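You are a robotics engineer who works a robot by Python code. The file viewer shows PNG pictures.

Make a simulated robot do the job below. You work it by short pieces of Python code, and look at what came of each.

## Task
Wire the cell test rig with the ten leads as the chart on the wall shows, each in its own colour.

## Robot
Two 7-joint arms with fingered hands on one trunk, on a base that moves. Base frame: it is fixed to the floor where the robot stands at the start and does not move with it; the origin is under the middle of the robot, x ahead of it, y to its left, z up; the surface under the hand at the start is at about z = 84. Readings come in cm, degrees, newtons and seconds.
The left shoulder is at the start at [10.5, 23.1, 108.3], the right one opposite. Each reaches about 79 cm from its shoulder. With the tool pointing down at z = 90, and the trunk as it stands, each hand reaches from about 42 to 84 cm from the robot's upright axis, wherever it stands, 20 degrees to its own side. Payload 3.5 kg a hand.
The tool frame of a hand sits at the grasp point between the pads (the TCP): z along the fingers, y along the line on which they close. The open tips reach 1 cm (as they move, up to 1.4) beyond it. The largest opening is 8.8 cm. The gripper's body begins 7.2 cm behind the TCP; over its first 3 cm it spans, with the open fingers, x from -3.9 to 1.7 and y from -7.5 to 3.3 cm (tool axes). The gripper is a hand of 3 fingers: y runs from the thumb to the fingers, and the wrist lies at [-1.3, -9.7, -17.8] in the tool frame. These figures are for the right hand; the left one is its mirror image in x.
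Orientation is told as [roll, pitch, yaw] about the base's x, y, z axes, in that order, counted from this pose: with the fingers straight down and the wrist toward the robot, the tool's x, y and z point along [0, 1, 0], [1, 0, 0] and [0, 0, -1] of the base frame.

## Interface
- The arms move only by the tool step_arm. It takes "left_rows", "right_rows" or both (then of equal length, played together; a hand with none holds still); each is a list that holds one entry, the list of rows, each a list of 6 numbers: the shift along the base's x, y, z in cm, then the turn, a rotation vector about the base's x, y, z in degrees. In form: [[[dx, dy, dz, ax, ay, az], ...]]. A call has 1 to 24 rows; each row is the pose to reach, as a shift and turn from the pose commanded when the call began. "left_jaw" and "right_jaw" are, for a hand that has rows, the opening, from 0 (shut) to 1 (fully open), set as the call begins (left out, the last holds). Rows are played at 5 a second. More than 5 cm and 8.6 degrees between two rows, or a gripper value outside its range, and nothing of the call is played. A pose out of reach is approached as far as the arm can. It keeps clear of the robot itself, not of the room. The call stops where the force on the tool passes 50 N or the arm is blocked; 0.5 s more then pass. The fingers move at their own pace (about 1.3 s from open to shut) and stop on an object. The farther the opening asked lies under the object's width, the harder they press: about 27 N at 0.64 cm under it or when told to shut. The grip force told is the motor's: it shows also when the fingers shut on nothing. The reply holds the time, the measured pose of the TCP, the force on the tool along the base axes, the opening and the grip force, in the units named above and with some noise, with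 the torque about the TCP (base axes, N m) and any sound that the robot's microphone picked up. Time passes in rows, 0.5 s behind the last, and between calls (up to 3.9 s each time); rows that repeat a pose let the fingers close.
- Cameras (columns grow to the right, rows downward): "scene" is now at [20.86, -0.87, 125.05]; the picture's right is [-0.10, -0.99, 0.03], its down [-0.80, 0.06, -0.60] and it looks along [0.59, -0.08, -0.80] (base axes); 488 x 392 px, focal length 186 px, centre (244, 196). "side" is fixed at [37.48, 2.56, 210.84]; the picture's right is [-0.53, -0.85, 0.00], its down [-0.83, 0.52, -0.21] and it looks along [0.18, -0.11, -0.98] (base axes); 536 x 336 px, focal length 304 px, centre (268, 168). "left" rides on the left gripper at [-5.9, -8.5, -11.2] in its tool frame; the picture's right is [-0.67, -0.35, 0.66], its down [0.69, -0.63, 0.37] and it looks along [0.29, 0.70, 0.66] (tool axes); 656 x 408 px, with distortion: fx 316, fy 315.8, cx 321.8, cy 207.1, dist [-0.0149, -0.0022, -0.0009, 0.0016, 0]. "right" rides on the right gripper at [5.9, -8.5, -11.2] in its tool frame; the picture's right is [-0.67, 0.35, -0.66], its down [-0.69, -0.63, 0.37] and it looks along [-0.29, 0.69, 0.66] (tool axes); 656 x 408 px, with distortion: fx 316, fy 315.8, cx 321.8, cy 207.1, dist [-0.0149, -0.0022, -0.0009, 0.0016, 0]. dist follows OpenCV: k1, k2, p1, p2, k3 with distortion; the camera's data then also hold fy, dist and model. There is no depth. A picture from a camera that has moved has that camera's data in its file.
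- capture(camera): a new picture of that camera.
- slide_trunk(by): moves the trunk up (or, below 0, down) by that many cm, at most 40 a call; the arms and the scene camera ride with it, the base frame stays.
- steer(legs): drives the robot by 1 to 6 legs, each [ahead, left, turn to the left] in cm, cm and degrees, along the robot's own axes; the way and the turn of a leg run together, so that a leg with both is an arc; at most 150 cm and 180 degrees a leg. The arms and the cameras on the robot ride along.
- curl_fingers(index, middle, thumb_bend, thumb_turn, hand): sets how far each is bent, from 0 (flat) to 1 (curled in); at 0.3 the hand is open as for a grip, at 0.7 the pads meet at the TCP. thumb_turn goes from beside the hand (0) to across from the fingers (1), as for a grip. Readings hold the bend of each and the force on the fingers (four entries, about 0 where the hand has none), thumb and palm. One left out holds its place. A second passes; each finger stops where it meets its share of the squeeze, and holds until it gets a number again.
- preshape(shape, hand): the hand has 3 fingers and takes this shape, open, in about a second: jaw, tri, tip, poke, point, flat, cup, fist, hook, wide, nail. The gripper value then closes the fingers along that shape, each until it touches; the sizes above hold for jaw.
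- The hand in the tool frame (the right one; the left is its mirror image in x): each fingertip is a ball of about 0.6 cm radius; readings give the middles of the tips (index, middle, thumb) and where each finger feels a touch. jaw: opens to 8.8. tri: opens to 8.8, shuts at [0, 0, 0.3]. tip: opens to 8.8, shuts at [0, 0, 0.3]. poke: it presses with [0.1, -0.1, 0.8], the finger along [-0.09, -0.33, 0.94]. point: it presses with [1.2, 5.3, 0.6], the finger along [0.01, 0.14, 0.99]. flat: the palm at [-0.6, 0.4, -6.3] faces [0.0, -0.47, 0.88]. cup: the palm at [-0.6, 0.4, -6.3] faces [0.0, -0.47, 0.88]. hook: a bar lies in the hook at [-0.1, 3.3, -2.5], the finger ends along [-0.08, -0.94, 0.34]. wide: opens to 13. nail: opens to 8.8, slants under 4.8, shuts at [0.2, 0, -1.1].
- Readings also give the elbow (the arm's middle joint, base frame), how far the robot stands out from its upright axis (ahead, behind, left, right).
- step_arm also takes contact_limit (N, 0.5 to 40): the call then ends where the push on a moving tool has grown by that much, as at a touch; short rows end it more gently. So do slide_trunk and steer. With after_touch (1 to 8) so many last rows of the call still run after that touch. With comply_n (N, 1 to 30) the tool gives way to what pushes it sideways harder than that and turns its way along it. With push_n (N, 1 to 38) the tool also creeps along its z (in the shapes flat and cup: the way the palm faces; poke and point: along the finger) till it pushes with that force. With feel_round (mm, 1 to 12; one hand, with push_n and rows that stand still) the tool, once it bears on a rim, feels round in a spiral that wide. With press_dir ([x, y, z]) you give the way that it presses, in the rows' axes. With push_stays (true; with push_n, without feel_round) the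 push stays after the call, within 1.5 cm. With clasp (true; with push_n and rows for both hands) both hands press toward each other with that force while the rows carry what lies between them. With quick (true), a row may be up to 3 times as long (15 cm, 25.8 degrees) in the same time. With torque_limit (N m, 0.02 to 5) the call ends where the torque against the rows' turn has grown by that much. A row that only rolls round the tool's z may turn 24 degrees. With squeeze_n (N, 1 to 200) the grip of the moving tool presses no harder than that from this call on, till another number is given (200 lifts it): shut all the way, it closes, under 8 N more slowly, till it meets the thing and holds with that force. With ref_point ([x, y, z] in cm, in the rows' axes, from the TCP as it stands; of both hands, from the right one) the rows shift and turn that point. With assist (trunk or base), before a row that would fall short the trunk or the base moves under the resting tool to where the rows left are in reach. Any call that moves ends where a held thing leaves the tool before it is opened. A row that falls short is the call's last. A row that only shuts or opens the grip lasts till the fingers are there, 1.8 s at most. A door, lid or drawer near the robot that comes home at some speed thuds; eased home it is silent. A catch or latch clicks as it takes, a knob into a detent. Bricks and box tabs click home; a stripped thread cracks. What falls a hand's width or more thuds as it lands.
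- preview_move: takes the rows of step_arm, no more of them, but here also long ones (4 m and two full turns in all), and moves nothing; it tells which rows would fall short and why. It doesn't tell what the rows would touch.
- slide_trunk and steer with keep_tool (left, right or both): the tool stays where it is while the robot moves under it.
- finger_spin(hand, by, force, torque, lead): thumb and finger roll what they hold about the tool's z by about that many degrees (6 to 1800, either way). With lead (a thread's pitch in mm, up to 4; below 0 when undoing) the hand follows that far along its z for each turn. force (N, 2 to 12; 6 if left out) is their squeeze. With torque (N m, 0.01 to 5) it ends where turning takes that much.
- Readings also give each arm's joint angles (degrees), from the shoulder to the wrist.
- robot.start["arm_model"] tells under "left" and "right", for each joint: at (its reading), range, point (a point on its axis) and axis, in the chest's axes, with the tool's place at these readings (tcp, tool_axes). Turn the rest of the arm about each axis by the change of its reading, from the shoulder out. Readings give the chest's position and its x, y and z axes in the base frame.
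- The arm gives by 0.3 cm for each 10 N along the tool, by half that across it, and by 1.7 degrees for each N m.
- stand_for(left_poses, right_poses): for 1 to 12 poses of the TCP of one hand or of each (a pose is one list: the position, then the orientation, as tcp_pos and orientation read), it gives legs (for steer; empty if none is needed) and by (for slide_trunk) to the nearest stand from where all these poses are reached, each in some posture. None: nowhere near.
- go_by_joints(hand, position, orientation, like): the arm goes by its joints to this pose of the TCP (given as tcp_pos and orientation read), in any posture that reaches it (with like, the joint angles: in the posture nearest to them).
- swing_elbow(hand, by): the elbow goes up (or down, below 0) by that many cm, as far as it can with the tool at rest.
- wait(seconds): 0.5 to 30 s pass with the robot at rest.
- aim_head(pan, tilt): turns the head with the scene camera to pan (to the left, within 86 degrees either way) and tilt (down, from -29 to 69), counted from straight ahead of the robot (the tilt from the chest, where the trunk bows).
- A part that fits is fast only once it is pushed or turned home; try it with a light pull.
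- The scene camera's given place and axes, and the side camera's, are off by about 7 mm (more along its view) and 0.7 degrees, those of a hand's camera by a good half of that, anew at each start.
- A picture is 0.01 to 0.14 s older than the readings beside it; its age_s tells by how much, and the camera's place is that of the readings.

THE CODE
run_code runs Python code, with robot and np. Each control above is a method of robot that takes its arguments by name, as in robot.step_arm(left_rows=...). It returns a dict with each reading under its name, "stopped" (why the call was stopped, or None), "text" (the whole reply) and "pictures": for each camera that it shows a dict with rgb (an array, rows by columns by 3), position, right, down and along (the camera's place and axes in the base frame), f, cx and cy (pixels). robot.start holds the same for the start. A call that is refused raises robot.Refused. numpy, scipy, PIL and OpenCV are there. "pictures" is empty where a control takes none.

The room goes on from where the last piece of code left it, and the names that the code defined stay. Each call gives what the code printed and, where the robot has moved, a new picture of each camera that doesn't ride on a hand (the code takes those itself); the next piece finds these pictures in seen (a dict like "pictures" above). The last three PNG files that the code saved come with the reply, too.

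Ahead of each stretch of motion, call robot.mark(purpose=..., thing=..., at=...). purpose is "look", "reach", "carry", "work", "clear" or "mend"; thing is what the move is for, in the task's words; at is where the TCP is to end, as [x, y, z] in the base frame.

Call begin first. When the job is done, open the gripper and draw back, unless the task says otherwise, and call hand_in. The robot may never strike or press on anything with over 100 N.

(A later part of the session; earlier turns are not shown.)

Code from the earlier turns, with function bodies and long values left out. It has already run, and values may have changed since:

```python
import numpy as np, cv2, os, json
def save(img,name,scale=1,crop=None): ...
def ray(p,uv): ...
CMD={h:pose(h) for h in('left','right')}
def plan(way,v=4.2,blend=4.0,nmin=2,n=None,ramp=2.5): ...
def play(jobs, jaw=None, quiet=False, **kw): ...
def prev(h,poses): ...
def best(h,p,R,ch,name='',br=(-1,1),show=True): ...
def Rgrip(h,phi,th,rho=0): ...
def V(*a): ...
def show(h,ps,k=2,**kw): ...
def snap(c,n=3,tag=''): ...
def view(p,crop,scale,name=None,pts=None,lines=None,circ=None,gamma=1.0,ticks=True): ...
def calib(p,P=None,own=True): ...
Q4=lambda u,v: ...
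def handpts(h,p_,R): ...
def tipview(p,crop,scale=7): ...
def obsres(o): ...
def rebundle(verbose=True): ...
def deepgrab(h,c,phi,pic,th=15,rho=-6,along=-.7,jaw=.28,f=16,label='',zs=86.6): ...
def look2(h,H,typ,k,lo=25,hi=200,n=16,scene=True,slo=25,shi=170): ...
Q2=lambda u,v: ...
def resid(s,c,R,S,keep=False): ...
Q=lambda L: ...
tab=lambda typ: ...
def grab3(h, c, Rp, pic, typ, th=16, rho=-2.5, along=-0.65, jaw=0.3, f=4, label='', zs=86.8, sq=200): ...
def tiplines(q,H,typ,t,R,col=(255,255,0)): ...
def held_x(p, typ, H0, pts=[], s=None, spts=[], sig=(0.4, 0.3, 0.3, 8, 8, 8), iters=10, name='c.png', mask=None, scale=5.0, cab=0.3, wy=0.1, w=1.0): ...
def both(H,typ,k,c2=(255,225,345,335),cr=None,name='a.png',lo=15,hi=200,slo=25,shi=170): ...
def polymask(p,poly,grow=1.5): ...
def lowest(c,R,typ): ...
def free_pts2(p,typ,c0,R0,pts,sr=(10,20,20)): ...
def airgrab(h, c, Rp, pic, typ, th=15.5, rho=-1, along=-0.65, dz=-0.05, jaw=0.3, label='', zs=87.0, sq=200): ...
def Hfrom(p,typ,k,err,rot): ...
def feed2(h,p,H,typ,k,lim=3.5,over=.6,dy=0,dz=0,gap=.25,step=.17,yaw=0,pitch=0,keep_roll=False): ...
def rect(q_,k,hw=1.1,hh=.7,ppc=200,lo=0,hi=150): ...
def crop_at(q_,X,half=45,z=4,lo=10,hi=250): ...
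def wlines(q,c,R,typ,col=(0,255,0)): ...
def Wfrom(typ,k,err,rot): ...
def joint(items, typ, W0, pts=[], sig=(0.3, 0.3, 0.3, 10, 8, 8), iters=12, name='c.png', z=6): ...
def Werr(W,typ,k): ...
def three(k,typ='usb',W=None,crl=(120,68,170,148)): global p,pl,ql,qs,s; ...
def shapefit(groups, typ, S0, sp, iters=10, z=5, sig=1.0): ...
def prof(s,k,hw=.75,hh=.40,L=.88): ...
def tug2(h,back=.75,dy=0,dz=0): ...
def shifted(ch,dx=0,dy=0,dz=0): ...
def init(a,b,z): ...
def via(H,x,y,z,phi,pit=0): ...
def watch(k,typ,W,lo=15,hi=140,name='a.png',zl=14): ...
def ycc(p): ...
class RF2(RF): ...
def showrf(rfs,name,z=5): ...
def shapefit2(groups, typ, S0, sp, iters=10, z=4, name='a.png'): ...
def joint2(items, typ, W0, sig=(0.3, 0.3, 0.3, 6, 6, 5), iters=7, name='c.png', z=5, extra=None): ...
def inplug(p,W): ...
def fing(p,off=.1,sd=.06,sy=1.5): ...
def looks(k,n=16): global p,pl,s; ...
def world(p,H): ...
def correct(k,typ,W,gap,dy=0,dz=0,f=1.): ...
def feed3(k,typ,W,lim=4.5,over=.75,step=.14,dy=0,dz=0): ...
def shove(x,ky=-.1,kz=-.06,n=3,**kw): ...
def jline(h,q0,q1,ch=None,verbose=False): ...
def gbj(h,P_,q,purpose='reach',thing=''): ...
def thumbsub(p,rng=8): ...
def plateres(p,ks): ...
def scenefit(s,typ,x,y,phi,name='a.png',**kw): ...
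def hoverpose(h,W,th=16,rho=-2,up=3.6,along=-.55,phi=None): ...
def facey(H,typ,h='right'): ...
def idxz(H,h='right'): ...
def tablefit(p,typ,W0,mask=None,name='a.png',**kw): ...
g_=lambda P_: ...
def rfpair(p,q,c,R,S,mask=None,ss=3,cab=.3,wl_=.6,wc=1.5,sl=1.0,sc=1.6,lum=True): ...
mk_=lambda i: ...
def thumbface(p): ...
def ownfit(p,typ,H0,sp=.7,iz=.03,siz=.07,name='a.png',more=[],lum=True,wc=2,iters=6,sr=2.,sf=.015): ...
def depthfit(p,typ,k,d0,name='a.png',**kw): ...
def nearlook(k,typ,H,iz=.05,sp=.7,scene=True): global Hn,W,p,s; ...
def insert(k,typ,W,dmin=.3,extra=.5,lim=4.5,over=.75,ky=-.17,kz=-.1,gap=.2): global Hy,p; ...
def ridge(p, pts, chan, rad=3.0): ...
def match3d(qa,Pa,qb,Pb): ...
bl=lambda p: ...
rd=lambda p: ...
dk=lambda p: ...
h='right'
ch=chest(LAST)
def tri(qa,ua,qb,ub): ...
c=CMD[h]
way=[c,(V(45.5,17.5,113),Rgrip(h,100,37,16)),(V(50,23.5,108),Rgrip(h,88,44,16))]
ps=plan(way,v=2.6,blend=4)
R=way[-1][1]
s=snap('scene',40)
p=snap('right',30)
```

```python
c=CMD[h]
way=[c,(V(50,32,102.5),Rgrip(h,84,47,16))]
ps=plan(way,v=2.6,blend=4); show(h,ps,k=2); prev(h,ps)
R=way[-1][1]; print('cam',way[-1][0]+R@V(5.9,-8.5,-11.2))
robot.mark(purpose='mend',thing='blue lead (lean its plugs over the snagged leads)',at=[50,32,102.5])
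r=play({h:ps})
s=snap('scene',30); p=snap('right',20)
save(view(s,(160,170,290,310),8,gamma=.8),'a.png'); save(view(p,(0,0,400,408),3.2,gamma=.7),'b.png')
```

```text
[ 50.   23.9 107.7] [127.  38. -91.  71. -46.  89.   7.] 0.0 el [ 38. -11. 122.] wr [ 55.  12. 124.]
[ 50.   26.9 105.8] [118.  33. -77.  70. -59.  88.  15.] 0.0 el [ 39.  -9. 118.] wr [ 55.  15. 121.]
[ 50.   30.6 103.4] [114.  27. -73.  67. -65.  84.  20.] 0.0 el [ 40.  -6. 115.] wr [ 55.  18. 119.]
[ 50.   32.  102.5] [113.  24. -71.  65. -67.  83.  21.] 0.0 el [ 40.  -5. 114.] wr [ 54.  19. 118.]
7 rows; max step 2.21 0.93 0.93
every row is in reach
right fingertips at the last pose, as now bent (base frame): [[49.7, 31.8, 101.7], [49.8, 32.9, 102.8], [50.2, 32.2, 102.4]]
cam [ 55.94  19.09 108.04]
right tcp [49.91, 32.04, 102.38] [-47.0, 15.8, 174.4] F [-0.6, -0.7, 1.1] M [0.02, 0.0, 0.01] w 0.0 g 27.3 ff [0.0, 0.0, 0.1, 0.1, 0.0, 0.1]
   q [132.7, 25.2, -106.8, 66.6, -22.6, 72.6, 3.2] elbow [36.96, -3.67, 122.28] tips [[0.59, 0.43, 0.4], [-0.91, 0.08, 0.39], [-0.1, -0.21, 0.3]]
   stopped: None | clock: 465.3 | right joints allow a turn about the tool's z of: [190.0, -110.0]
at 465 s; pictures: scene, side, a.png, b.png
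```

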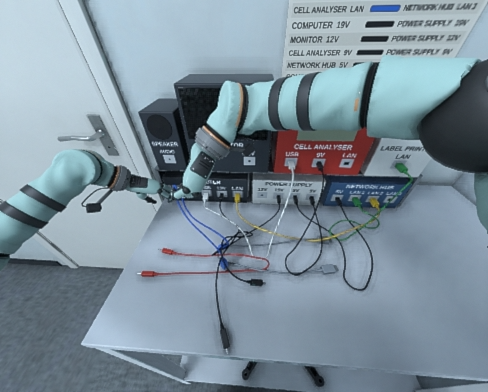

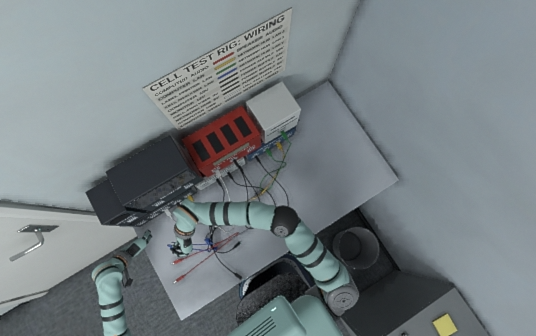

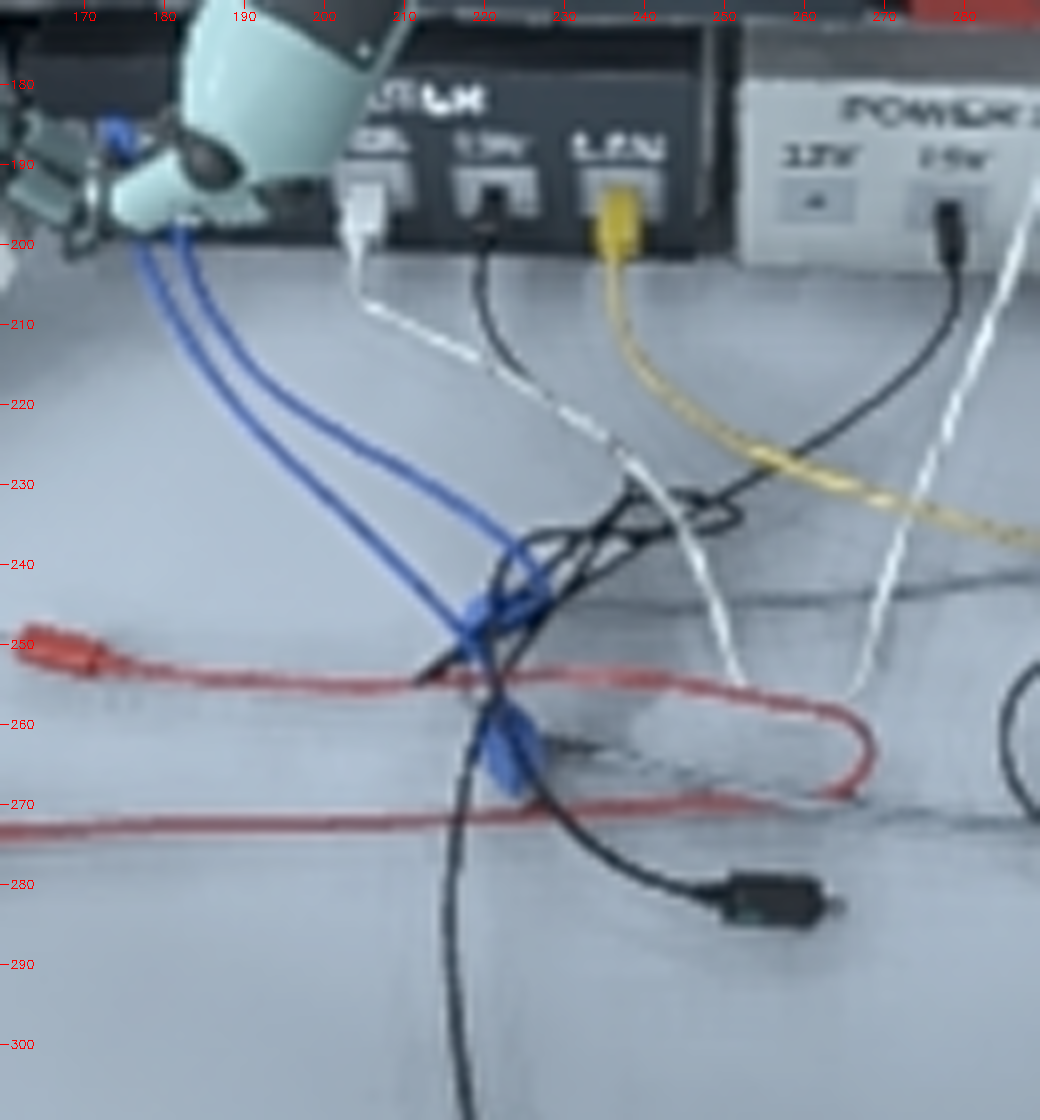

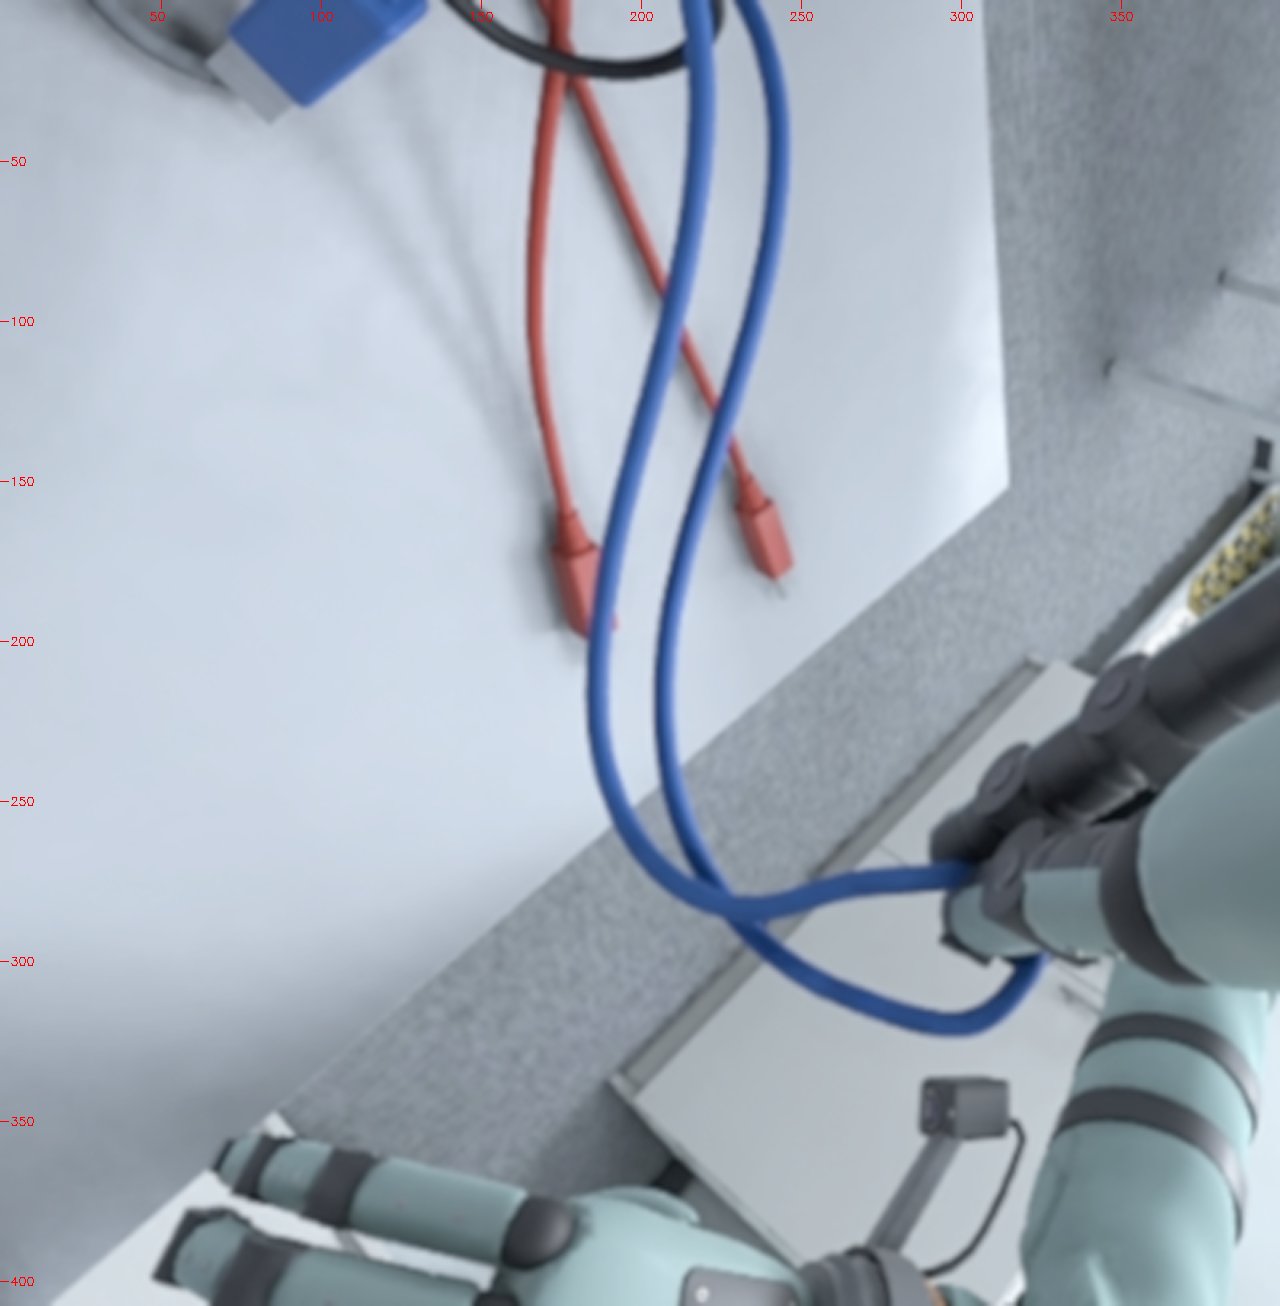

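```python
for P in [(42,18,124),(39,18,128),(38,18,132)]:
    for o in [(90,45,16),(85,55,16),(75,55,20),(70,65,20)]: best(h,V(*P),Rgrip(h,*o),ch,name=str((P,o)),br=(1,))
c=CMD[h]
way=[c,(V(46,22,116),Rgrip(h,84,48,16)),(V(42,18,123),Rgrip(h,82,52,18)),(V(39,18,131),Rgrip(h,78,58,20))]
ps=plan(way,v=3.5,blend=4); show(h,ps,k=2); prev(h,ps)
```

```text
((42, 18, 124), (90, 45, 16)) r | m44 [126, 45, -55, 74, -70, 116, 20] el[36, -14, 123] J7 -22..22
((42, 18, 124), (85, 55, 16)) r | m55 [115, 45, -41, 82, -73, 107, 29] el[38, -16, 119] J7 -20..31
((42, 18, 124), (75, 55, 20)) r | m55 [110, 40, -27, 89, -92, 109, 44] el[39, -15, 116] J7 0..43
((42, 18, 124), (70, 65, 20)) r | m47 [100, 30, -10, 97, -110, 115, 46] el[41, -12, 110] J7 -1..48
((39, 18, 128), (90, 45, 16)) r | m40 [130, 45, -53, 72, -70, 119, 24] el[35, -14, 125] J7 -9..26
((39, 18, 128), (85, 55, 16)) r | m51 [117, 42, -32, 81, -79, 113, 35] el[38, -14, 120] J7 -10..36
((39, 18, 128), (75, 55, 20)) r | m53 [117, 44, -31, 88, -84, 107, 48] el[37, -15, 120] J7 9..47
((39, 18, 128), (70, 65, 20)) r | m48 [107, 34, -13, 96, -102, 110, 52] el[40, -13, 114] J7 9..53
((38, 18, 132), (90, 45, 16)) r | m34 [136, 42, -52, 63, -74, 127, 21] el[34, -12, 128] J7 -10..22
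((38, 18, 132), (85, 55, 16)) r | m46 [123, 39, -31, 73, -82, 118, 34] el[37, -12, 122] J7 -4..34
((38, 18, 132), (75, 55, 20)) r | m47 [123, 41, -29, 80, -87, 113, 46] el[37, -14, 123] J7 14..45
((38, 18, 132), (70, 65, 20)) r | m55 [115, 37, -17, 89, -96, 109, 52] el[39, -13, 119] J7 16..52
[ 49.8  31.6 103. ] [125.  27. -93.  66. -40.  75.  12.] 0.0 el [ 39.  -5. 120.] wr [ 54.  19. 118.]
[ 48.6  28.6 107.1] [120.  34. -78.  73. -56.  82.  21.] 0.0 el [ 39.  -9. 119.] wr [ 53.  16. 122.]
[ 47.1  24.8 112.2] [119.  40. -69.  78. -61.  89.  24.] 0.0 el [ 38. -12. 119.] wr [ 52.  12. 127.]
[ 45.2  21.2 117.4] [121.  46. -63.  81. -63.  95.  26.] 0.0 el [ 37. -15. 121.] wr [ 49.   8. 132.]
[ 42.3  18.4 122.6] [122.  52. -56.  86. -62.  97.  31.] 0.0 el [ 36. -18. 122.] wr [ 46.   5. 137.]
[ 39.9  18.  128.6] [126.  52. -50.  84. -63.  98.  35.] 0.0 el [ 35. -18. 124.] wr [ 43.   3. 142.]
[ 39.  18. 131.] [127.  51. -47.  82. -65.  99.  37.] 0.0 el [ 34. -17. 125.] wr [ 41.   3. 144.]
13 rows; max step 3.31 2.39 2.39
every row is in reach
right fingertips at the last pose, as now bent (base frame): [[38.8, 18.0, 130.1], [38.8, 18.8, 131.4], [39.2, 18.2, 130.9]]
at 465 s; pictures: scene, side
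```

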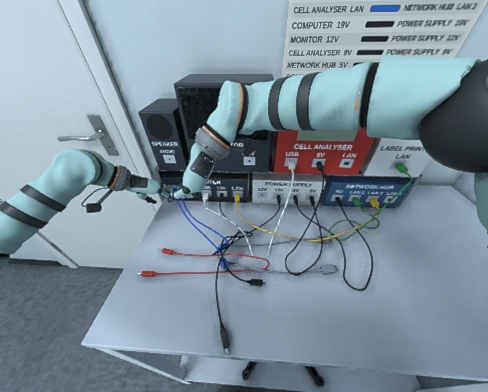

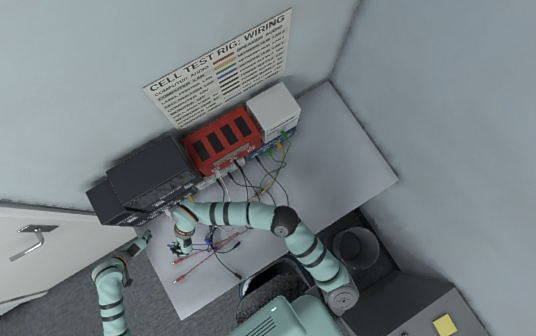

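```python
way=[c,(V(47,39,103.5),Rgrip(h,78,52,16)),(V(46,41,108),Rgrip(h,75,55,16))]
ps=plan(way,v=2.2,blend=3); show(h,ps,k=2); r_=prev(h,ps)
robot.mark(purpose='mend',thing='blue lead (tip its plugs out of the snag)',at=[46,41,108])
r=play({h:ps})
s=snap('scene',30); p=snap('right',12)
save(view(s,(150,170,290,350),7,gamma=.8),'a.png'); save(view(snap('side',20),(150,190,260,295),10,gamma=.8),'b.png')
```

```text
[ 49.8  32.4 102.6] [125.  26. -93.  66. -40.  74.  12.] 0.0 el [ 39.  -5. 119.] wr [ 54.  20. 118.]
[ 48.7  35.1 102.9] [118.  23. -79.  66. -55.  72.  24.] 0.0 el [ 40.  -4. 116.] wr [ 53.  22. 118.]
[ 47.2  38.5 103.6] [116.  19. -73.  66. -62.  68.  32.] 0.0 el [ 40.  -2. 115.] wr [ 50.  24. 118.]
[ 46.3  40.4 106.6] [117.  17. -68.  66. -66.  67.  38.] 0.0 el [ 39.  -1. 115.] wr [ 49.  26. 120.]
[ 46.  41. 108.] [118.  16. -66.  65. -68.  68.  40.] 0.0 el [ 39.  -0. 116.] wr [ 48.  26. 121.]
9 rows; max step 1.92 1.67 1.67
every row is in reach
right fingertips at the last pose, as now bent (base frame): [[45.7, 41.0, 107.1], [45.9, 41.8, 108.4], [46.2, 41.2, 107.9]]
right tcp [45.98, 41.0, 107.89] [-54.9, 15.7, 165.3] F [0.6, -0.2, -0.7] M [0.0, 0.01, -0.03] w 0.0 g 27.4 ff [0.1, 0.1, 0.0, 0.1, 0.0, 0.0]
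   q [138.9, 18.8, -102.2, 66.4, -13.1, 55.5, 16.7] elbow [34.83, 0.38, 124.89] tips [[0.59, 0.43, 0.4], [-0.89, -0.01, 0.43], [-0.1, -0.21, 0.3]]
   stopped: None | clock: 467.6 | right joints allow a turn about the tool's z of: [150.0, -30.0]
at 468 s; pictures: scene, side, a.png, b.png
```

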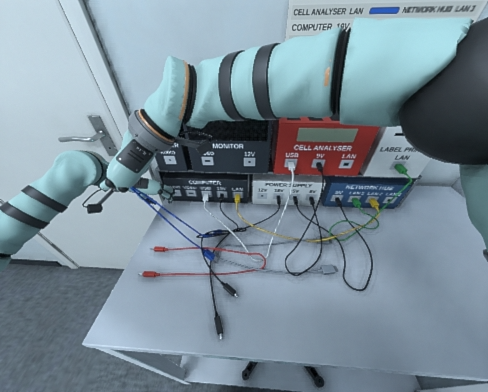

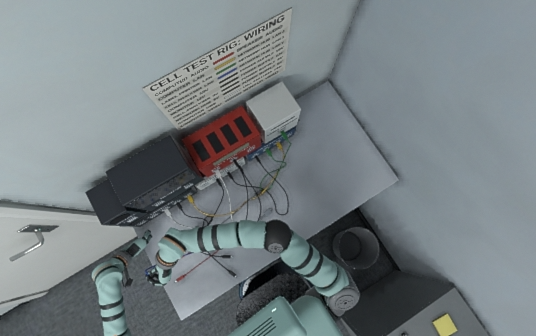

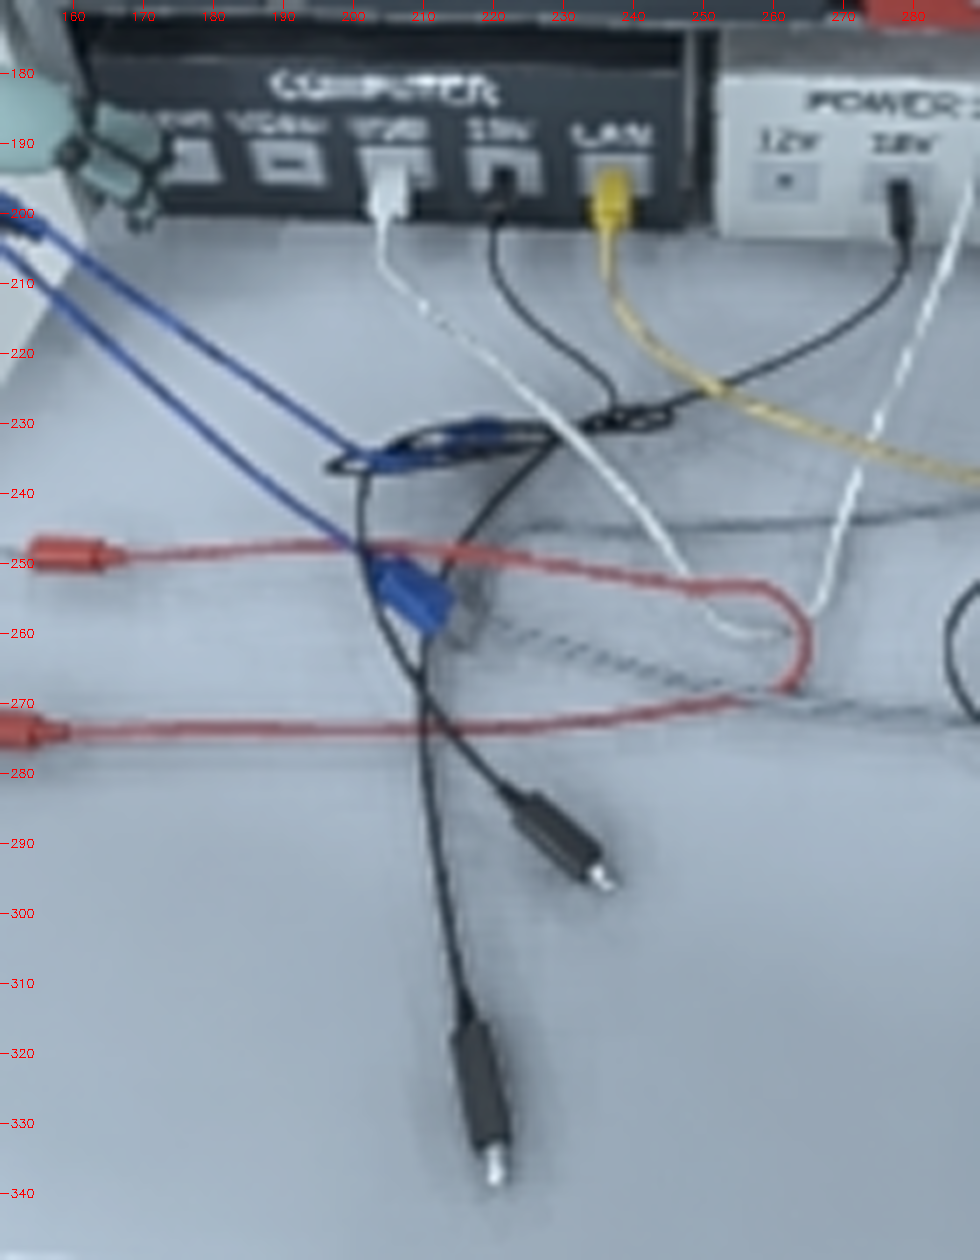

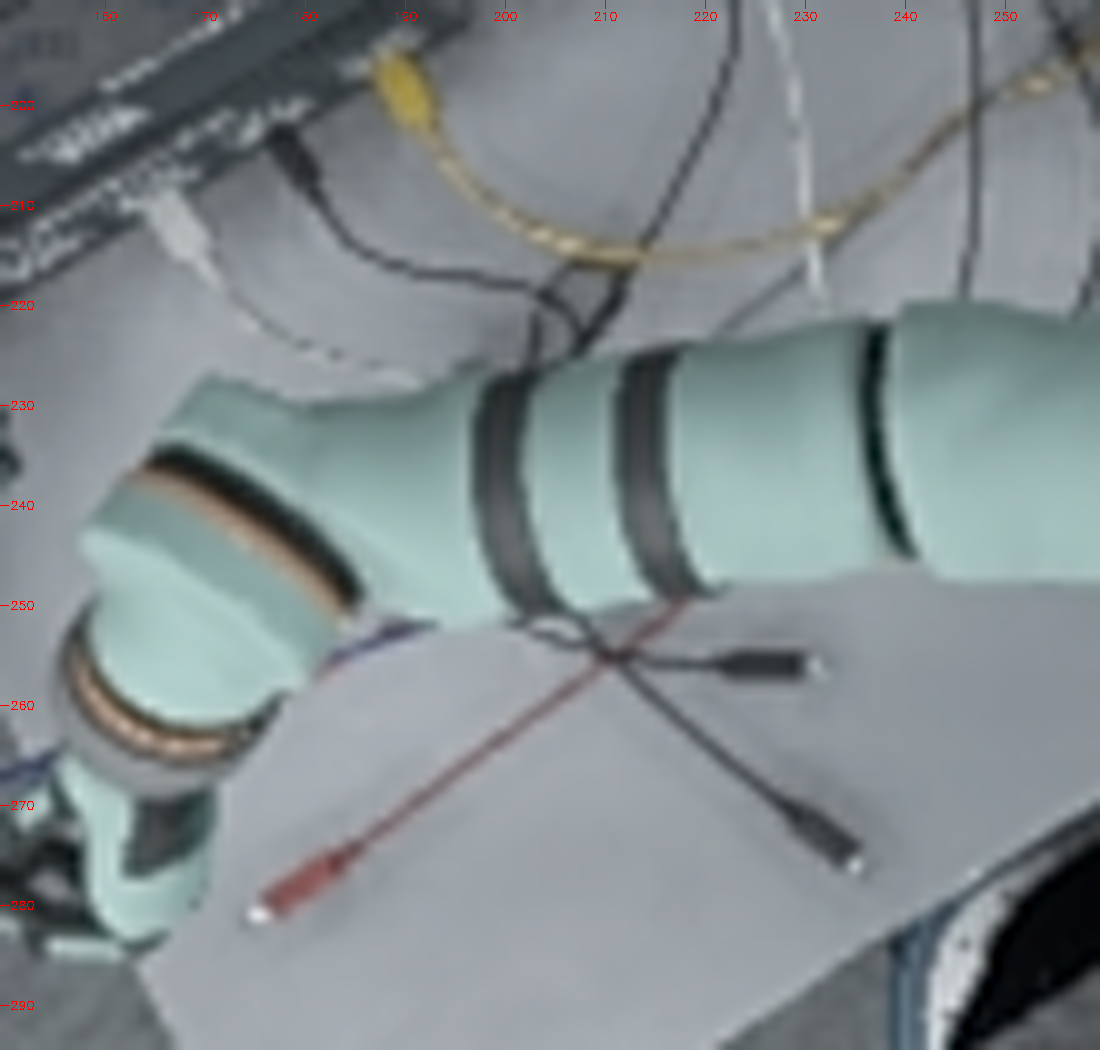

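```python
s=snap('scene',60); p=snap('right',12); pl=snap('left',12)
save(view(s,(185,220,250,275),22,gamma=.7),'a.png'); save(np.vstack([p['rgb'],pl['rgb']]),'b.png',1.5)
```

```text
at 468 s; pictures: a.png, b.png
```

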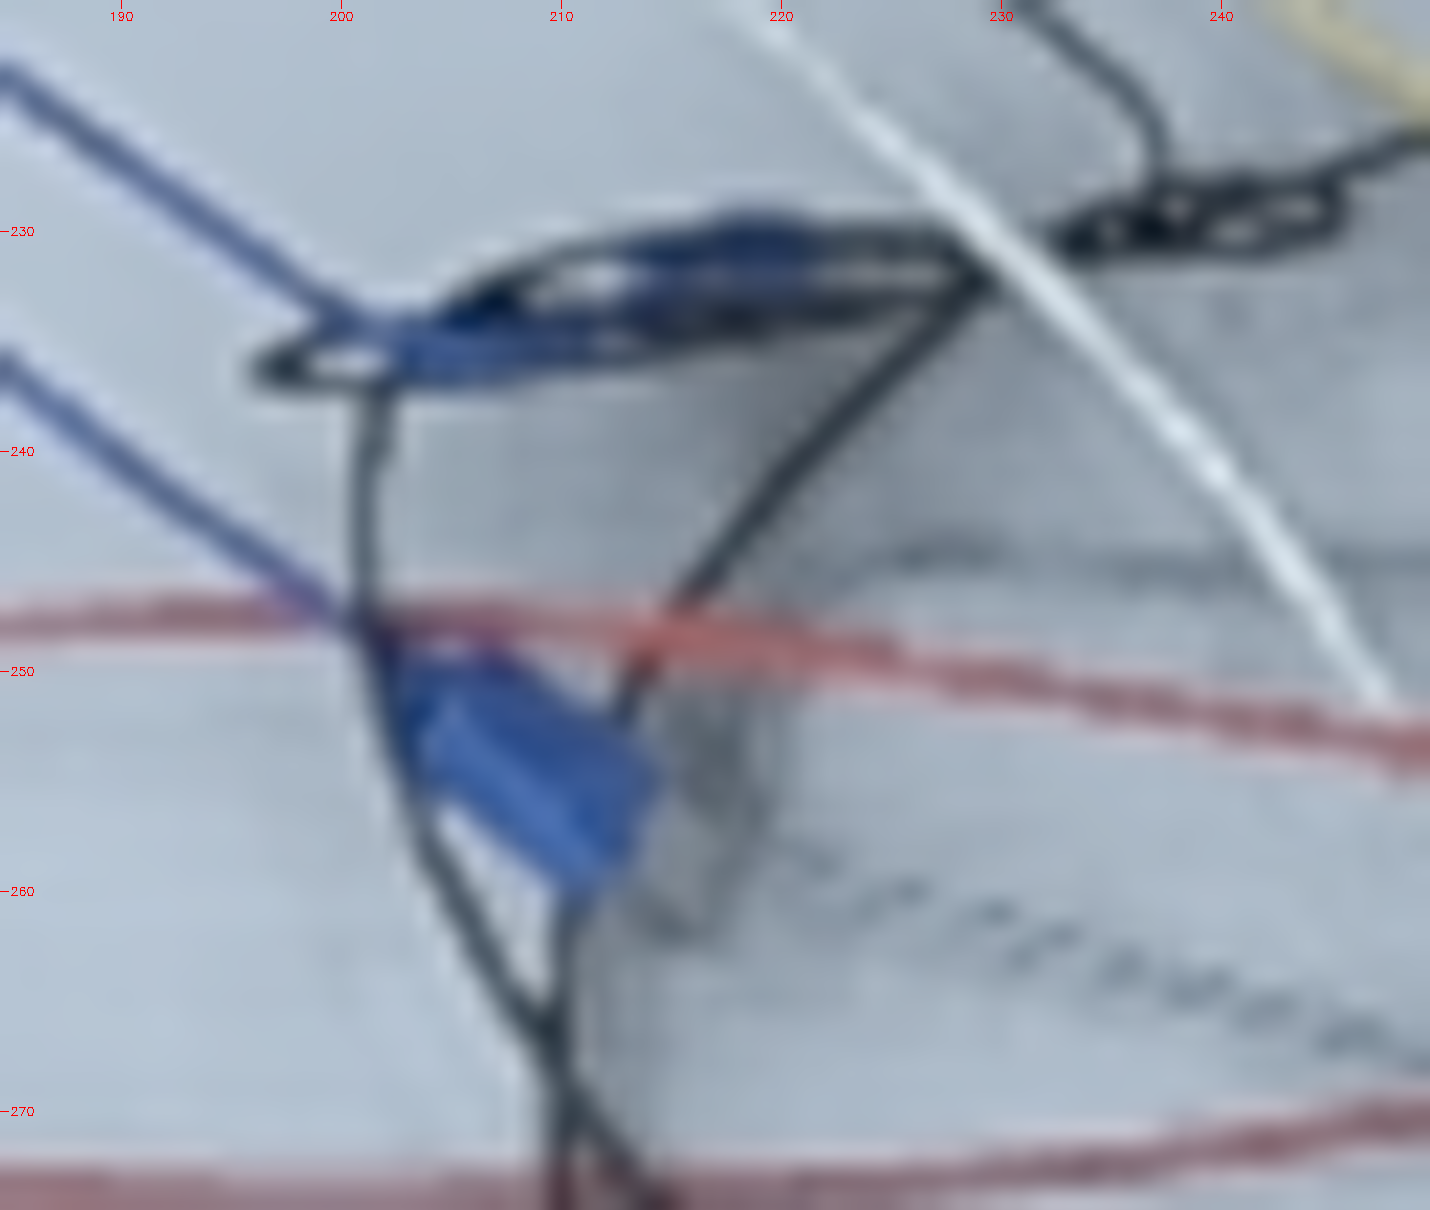

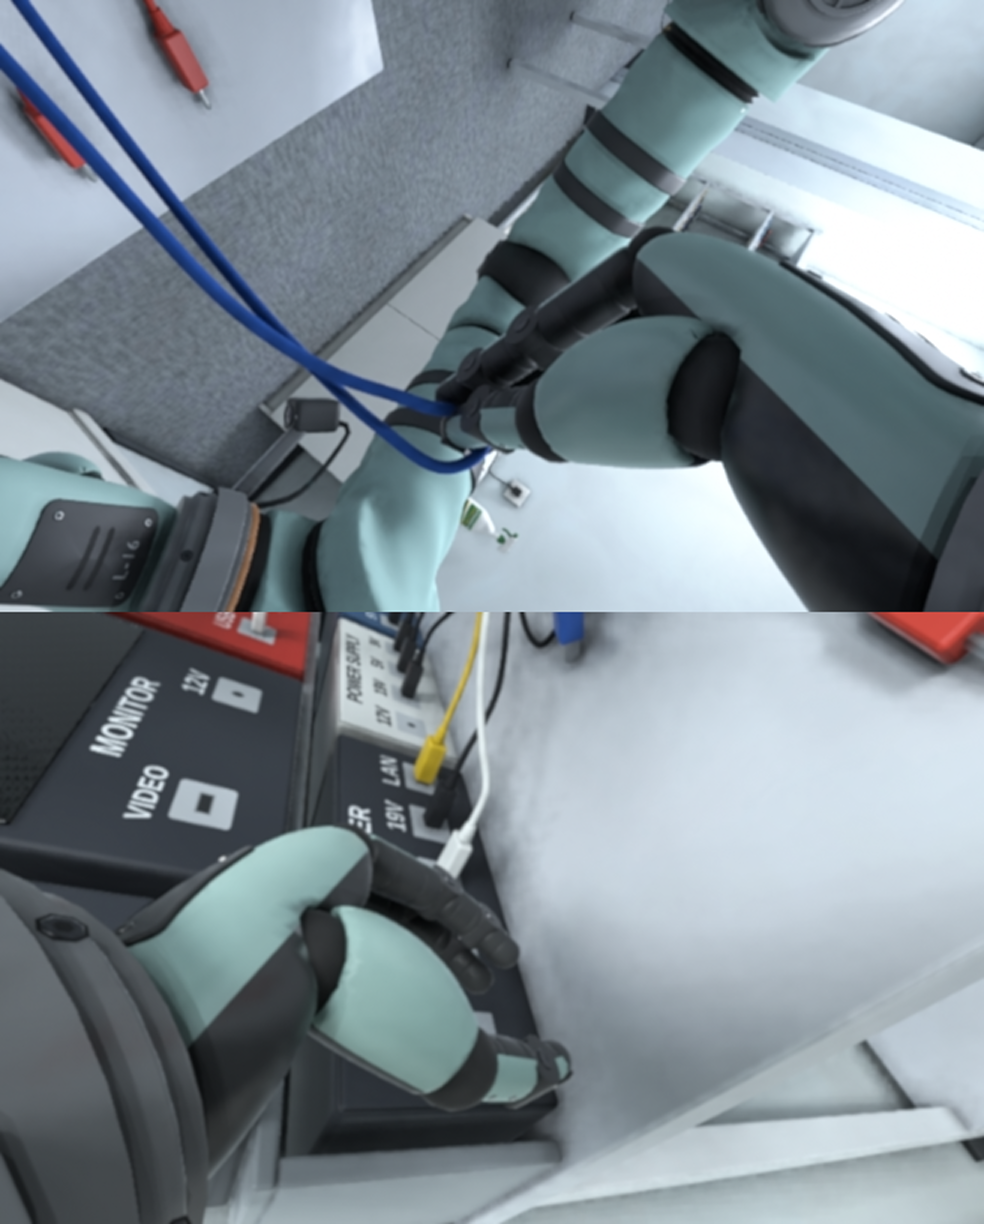

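```python
c=CMD[h]
way=[c,(V(47,34,115),Rgrip(h,80,52,16)),(V(47,24,119),Rgrip(h,84,50,16))]
ps=plan(way,v=2.8,blend=5); show(h,ps,k=3); r_=prev(h,ps)
robot.mark(purpose='mend',thing='blue lead (lift its plugs out of the snag)',at=[47,24,119])
r=play({h:ps})
s=snap('scene',30); p=snap('right',16)
save(view(s,(150,170,290,350),7,gamma=.8),'a.png'); save(view(p,(0,0,330,300),4.5,gamma=.6),'b.png')
```

```text
[ 46.1  40.6 108.4] [132.  19. -91.  65. -31.  58.  26.] 0.0 el [ 37.  -0. 122.] wr [ 49.  26. 122.]
[ 46.8  35.6 113.4] [125.  25. -71.  64. -57.  77.  30.] 0.0 el [ 38.  -4. 120.] wr [ 50.  21. 127.]
[ 47.   28.5 117.2] [123.  33. -63.  68. -65.  92.  26.] 0.0 el [ 38.  -9. 121.] wr [ 51.  15. 132.]
[ 47.  24. 119.] [122.  39. -62.  70. -66. 100.  22.] 0.0 el [ 38. -11. 121.] wr [ 52.  11. 134.]
10 rows; max step 2.76 1.38 1.38
every row is in reach
right fingertips at the last pose, as now bent (base frame): [[46.7, 23.9, 118.1], [46.9, 24.8, 119.4], [47.2, 24.2, 118.9]]
right tcp [46.89, 23.99, 118.94] [-50.3, 16.2, 173.8] F [-0.1, -0.2, -0.4] M [0.0, 0.01, 0.0] w 0.0 g 27.0 ff [0.0, 0.0, 0.0, 0.1, 0.0, 0.0]
   q [146.4, 42.4, -104.6, 71.4, -24.9, 89.6, 3.5] elbow [31.87, -10.95, 129.9] tips [[0.59, 0.43, 0.4], [-0.89, -0.01, 0.43], [-0.1, -0.21, 0.3]]
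   stopped: None | clock: 470.0 | right joints allow a turn about the tool's z of: [100.0, -360.0]
at 471 s; pictures: scene, side, a.png, b.png
```

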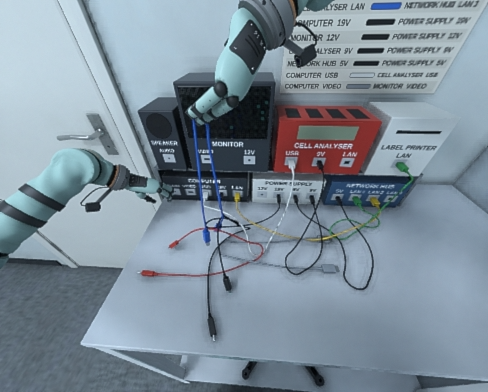

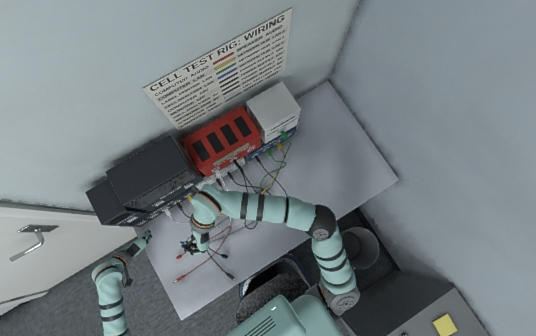

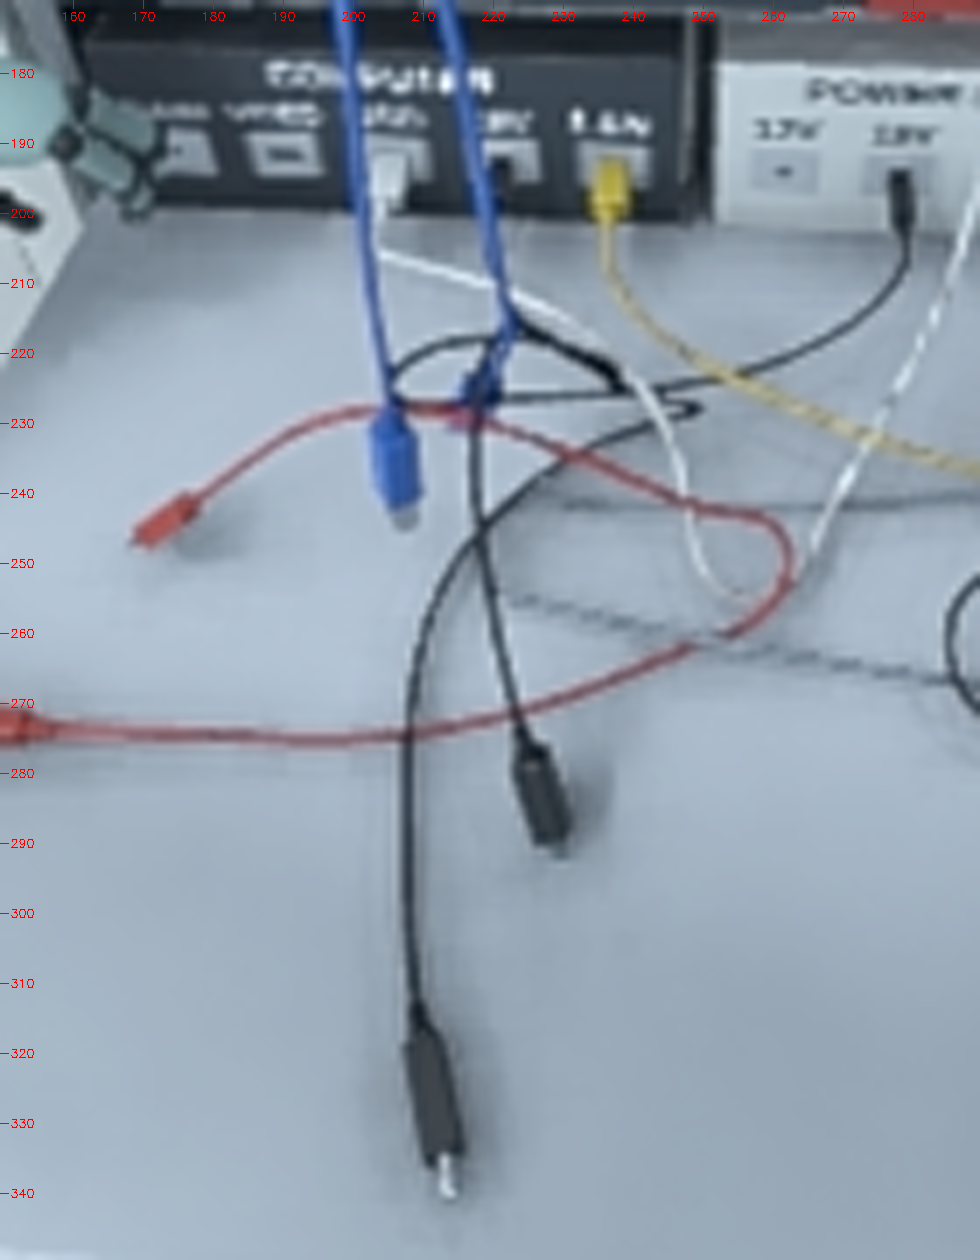

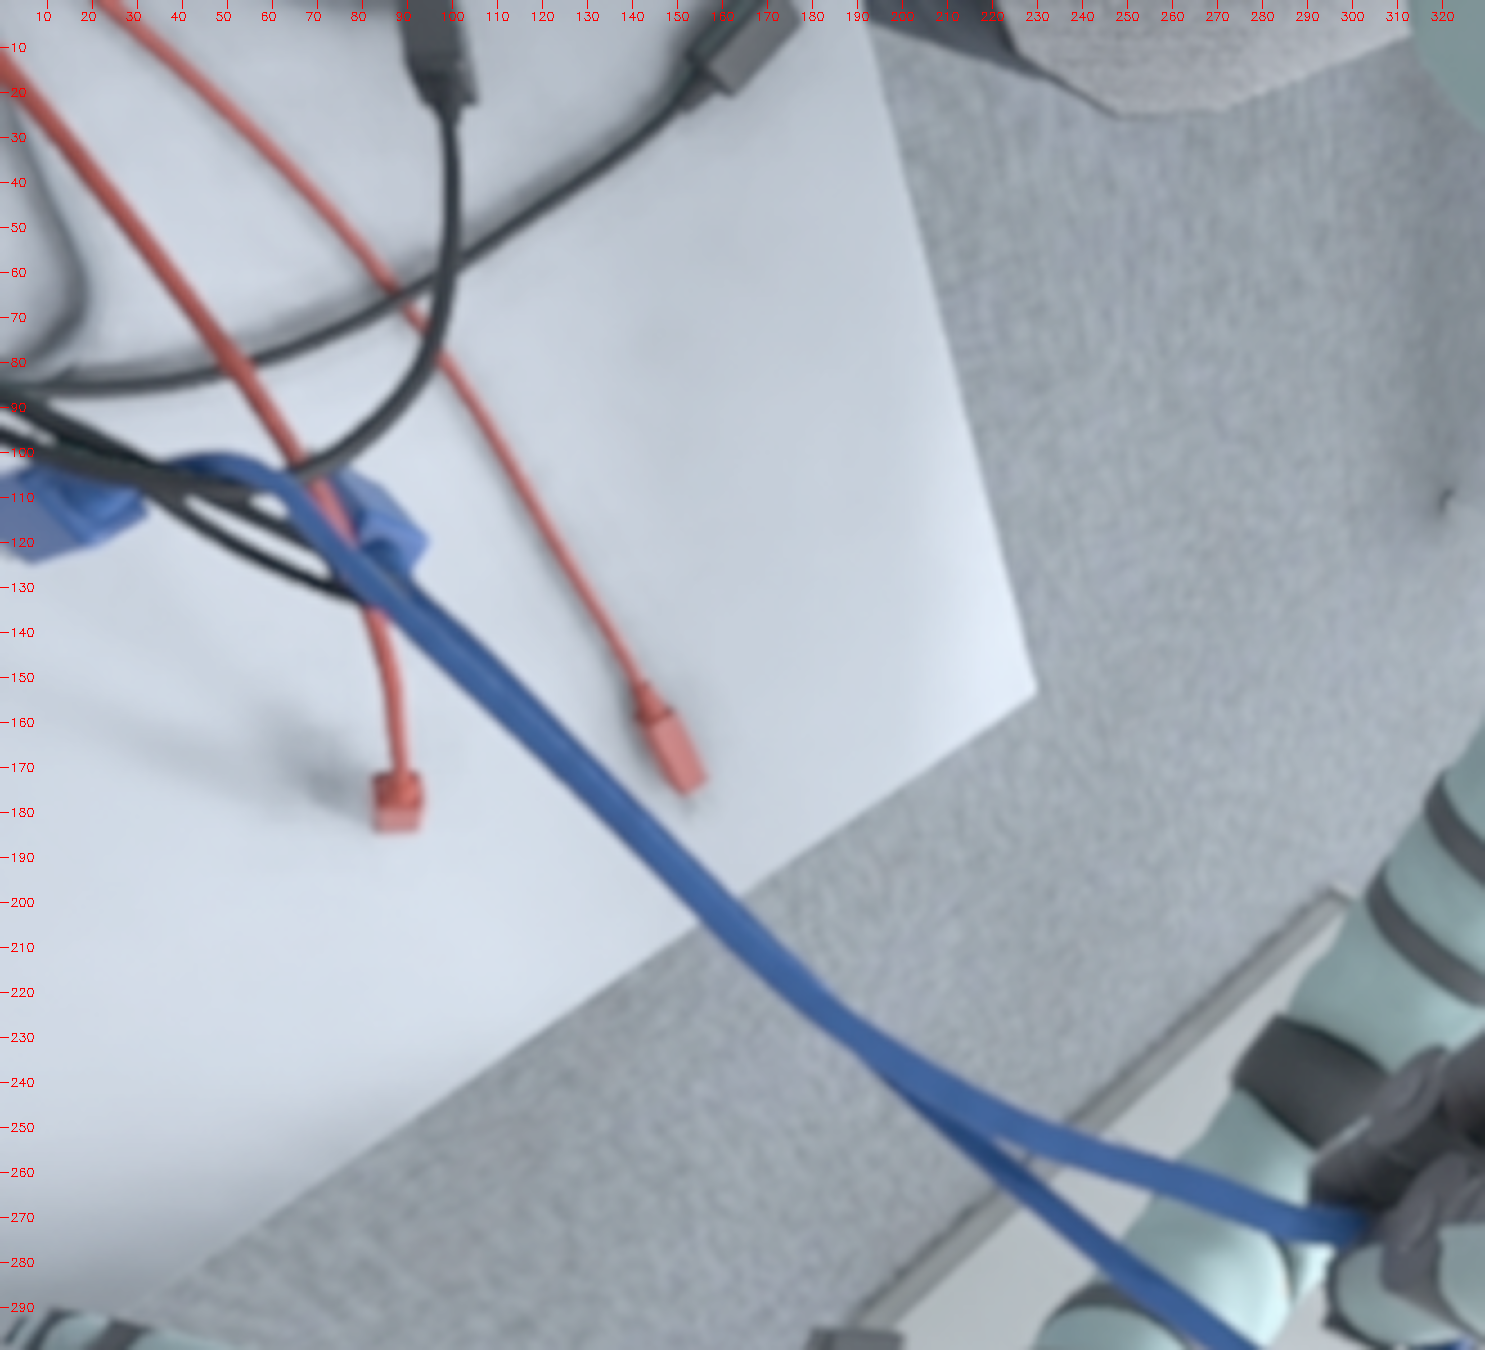

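```python
s=snap('scene',50); p=snap('right',24); pl=snap('left',10); qs,qp=calib(s),calib(p)
for n_,a_,b_ in [('near plug',(206,236),(82,113)),('near neck',(205.5,228),(85,123)),('far plug',(218,226),(8,114)),('red far plug',(173,243.5),(88,177))]:
    print(n_,tri(qs,a_,qp,b_))
def matchc(qa,Pa,qb,Pb,zr=(83.5,110)):
    da=ray(qa,Pa); db=ray(qb,Pb); b=qb['position']-qa['position']; out=[]
    for d in da:
        n=np.cross(d,b); n/=np.linalg.norm(n); e=db@n; c=[]
        for j in np.where(e[:-1]*e[1:]<0)[0]:
            w=e[j]/(e[j]-e[j+1]); d2=db[j]*(1-w)+db[j+1]*w; t=np.linalg.lstsq(np.c_[d,-d2],b,rcond=None)[0]; X=qa['position']+d*t[0]
            if zr[0]<X[2]<zr[1]: c.append(X.round(1).tolist())
        out.append(c)
    return out
redR=[(0,14),(25,46),(50,79),(67,103),(77,120),(83,135),(87,148),(88.5,160),(88.5,170)]
for a_,X in zip(*(lambda A_:(A_,matchc(qs,A_,qp,redR)))([(178,240.5),(184,236.3),(190,232),(196,229),(202,228),(210,228),(220,230),(230,234.3),(240,238.5)])): print(a_,X)
save(view(s,(185,205,255,255),20,gamma=.7),'a.png'); save(view(pl,(280,0,560,150),5,gamma=.8),'b.png'); save(view(p,(0,70,110,150),13,gamma=.5),'c.png')
```

```text
near plug (array([45.7, 26.4, 92.7]), np.float64(0.08))
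near neck (array([46.3, 26.3, 94.7]), np.float64(0.2))
far plug (array([49.9, 24.7, 91.3]), np.float64(0.26))
red far plug (array([47.4, 36.4, 86.4]), np.float64(0.11))
(178, 240.5) []
(184, 236.3) [[47.2, 32.6, 90.1]]
(190, 232) [[47.1, 30.7, 92.0]]
(196, 229) [[47.0, 29.0, 93.4]]
(202, 228) [[46.8, 27.4, 94.1]]
(210, 228) [[46.6, 25.5, 94.5]]
(220, 230) [[46.5, 23.2, 94.0]]
(230, 234.3) [[46.5, 21.0, 92.7]]
(240, 238.5) [[46.5, 18.8, 91.2]]
at 471 s; pictures: a.png, b.png, c.png
```

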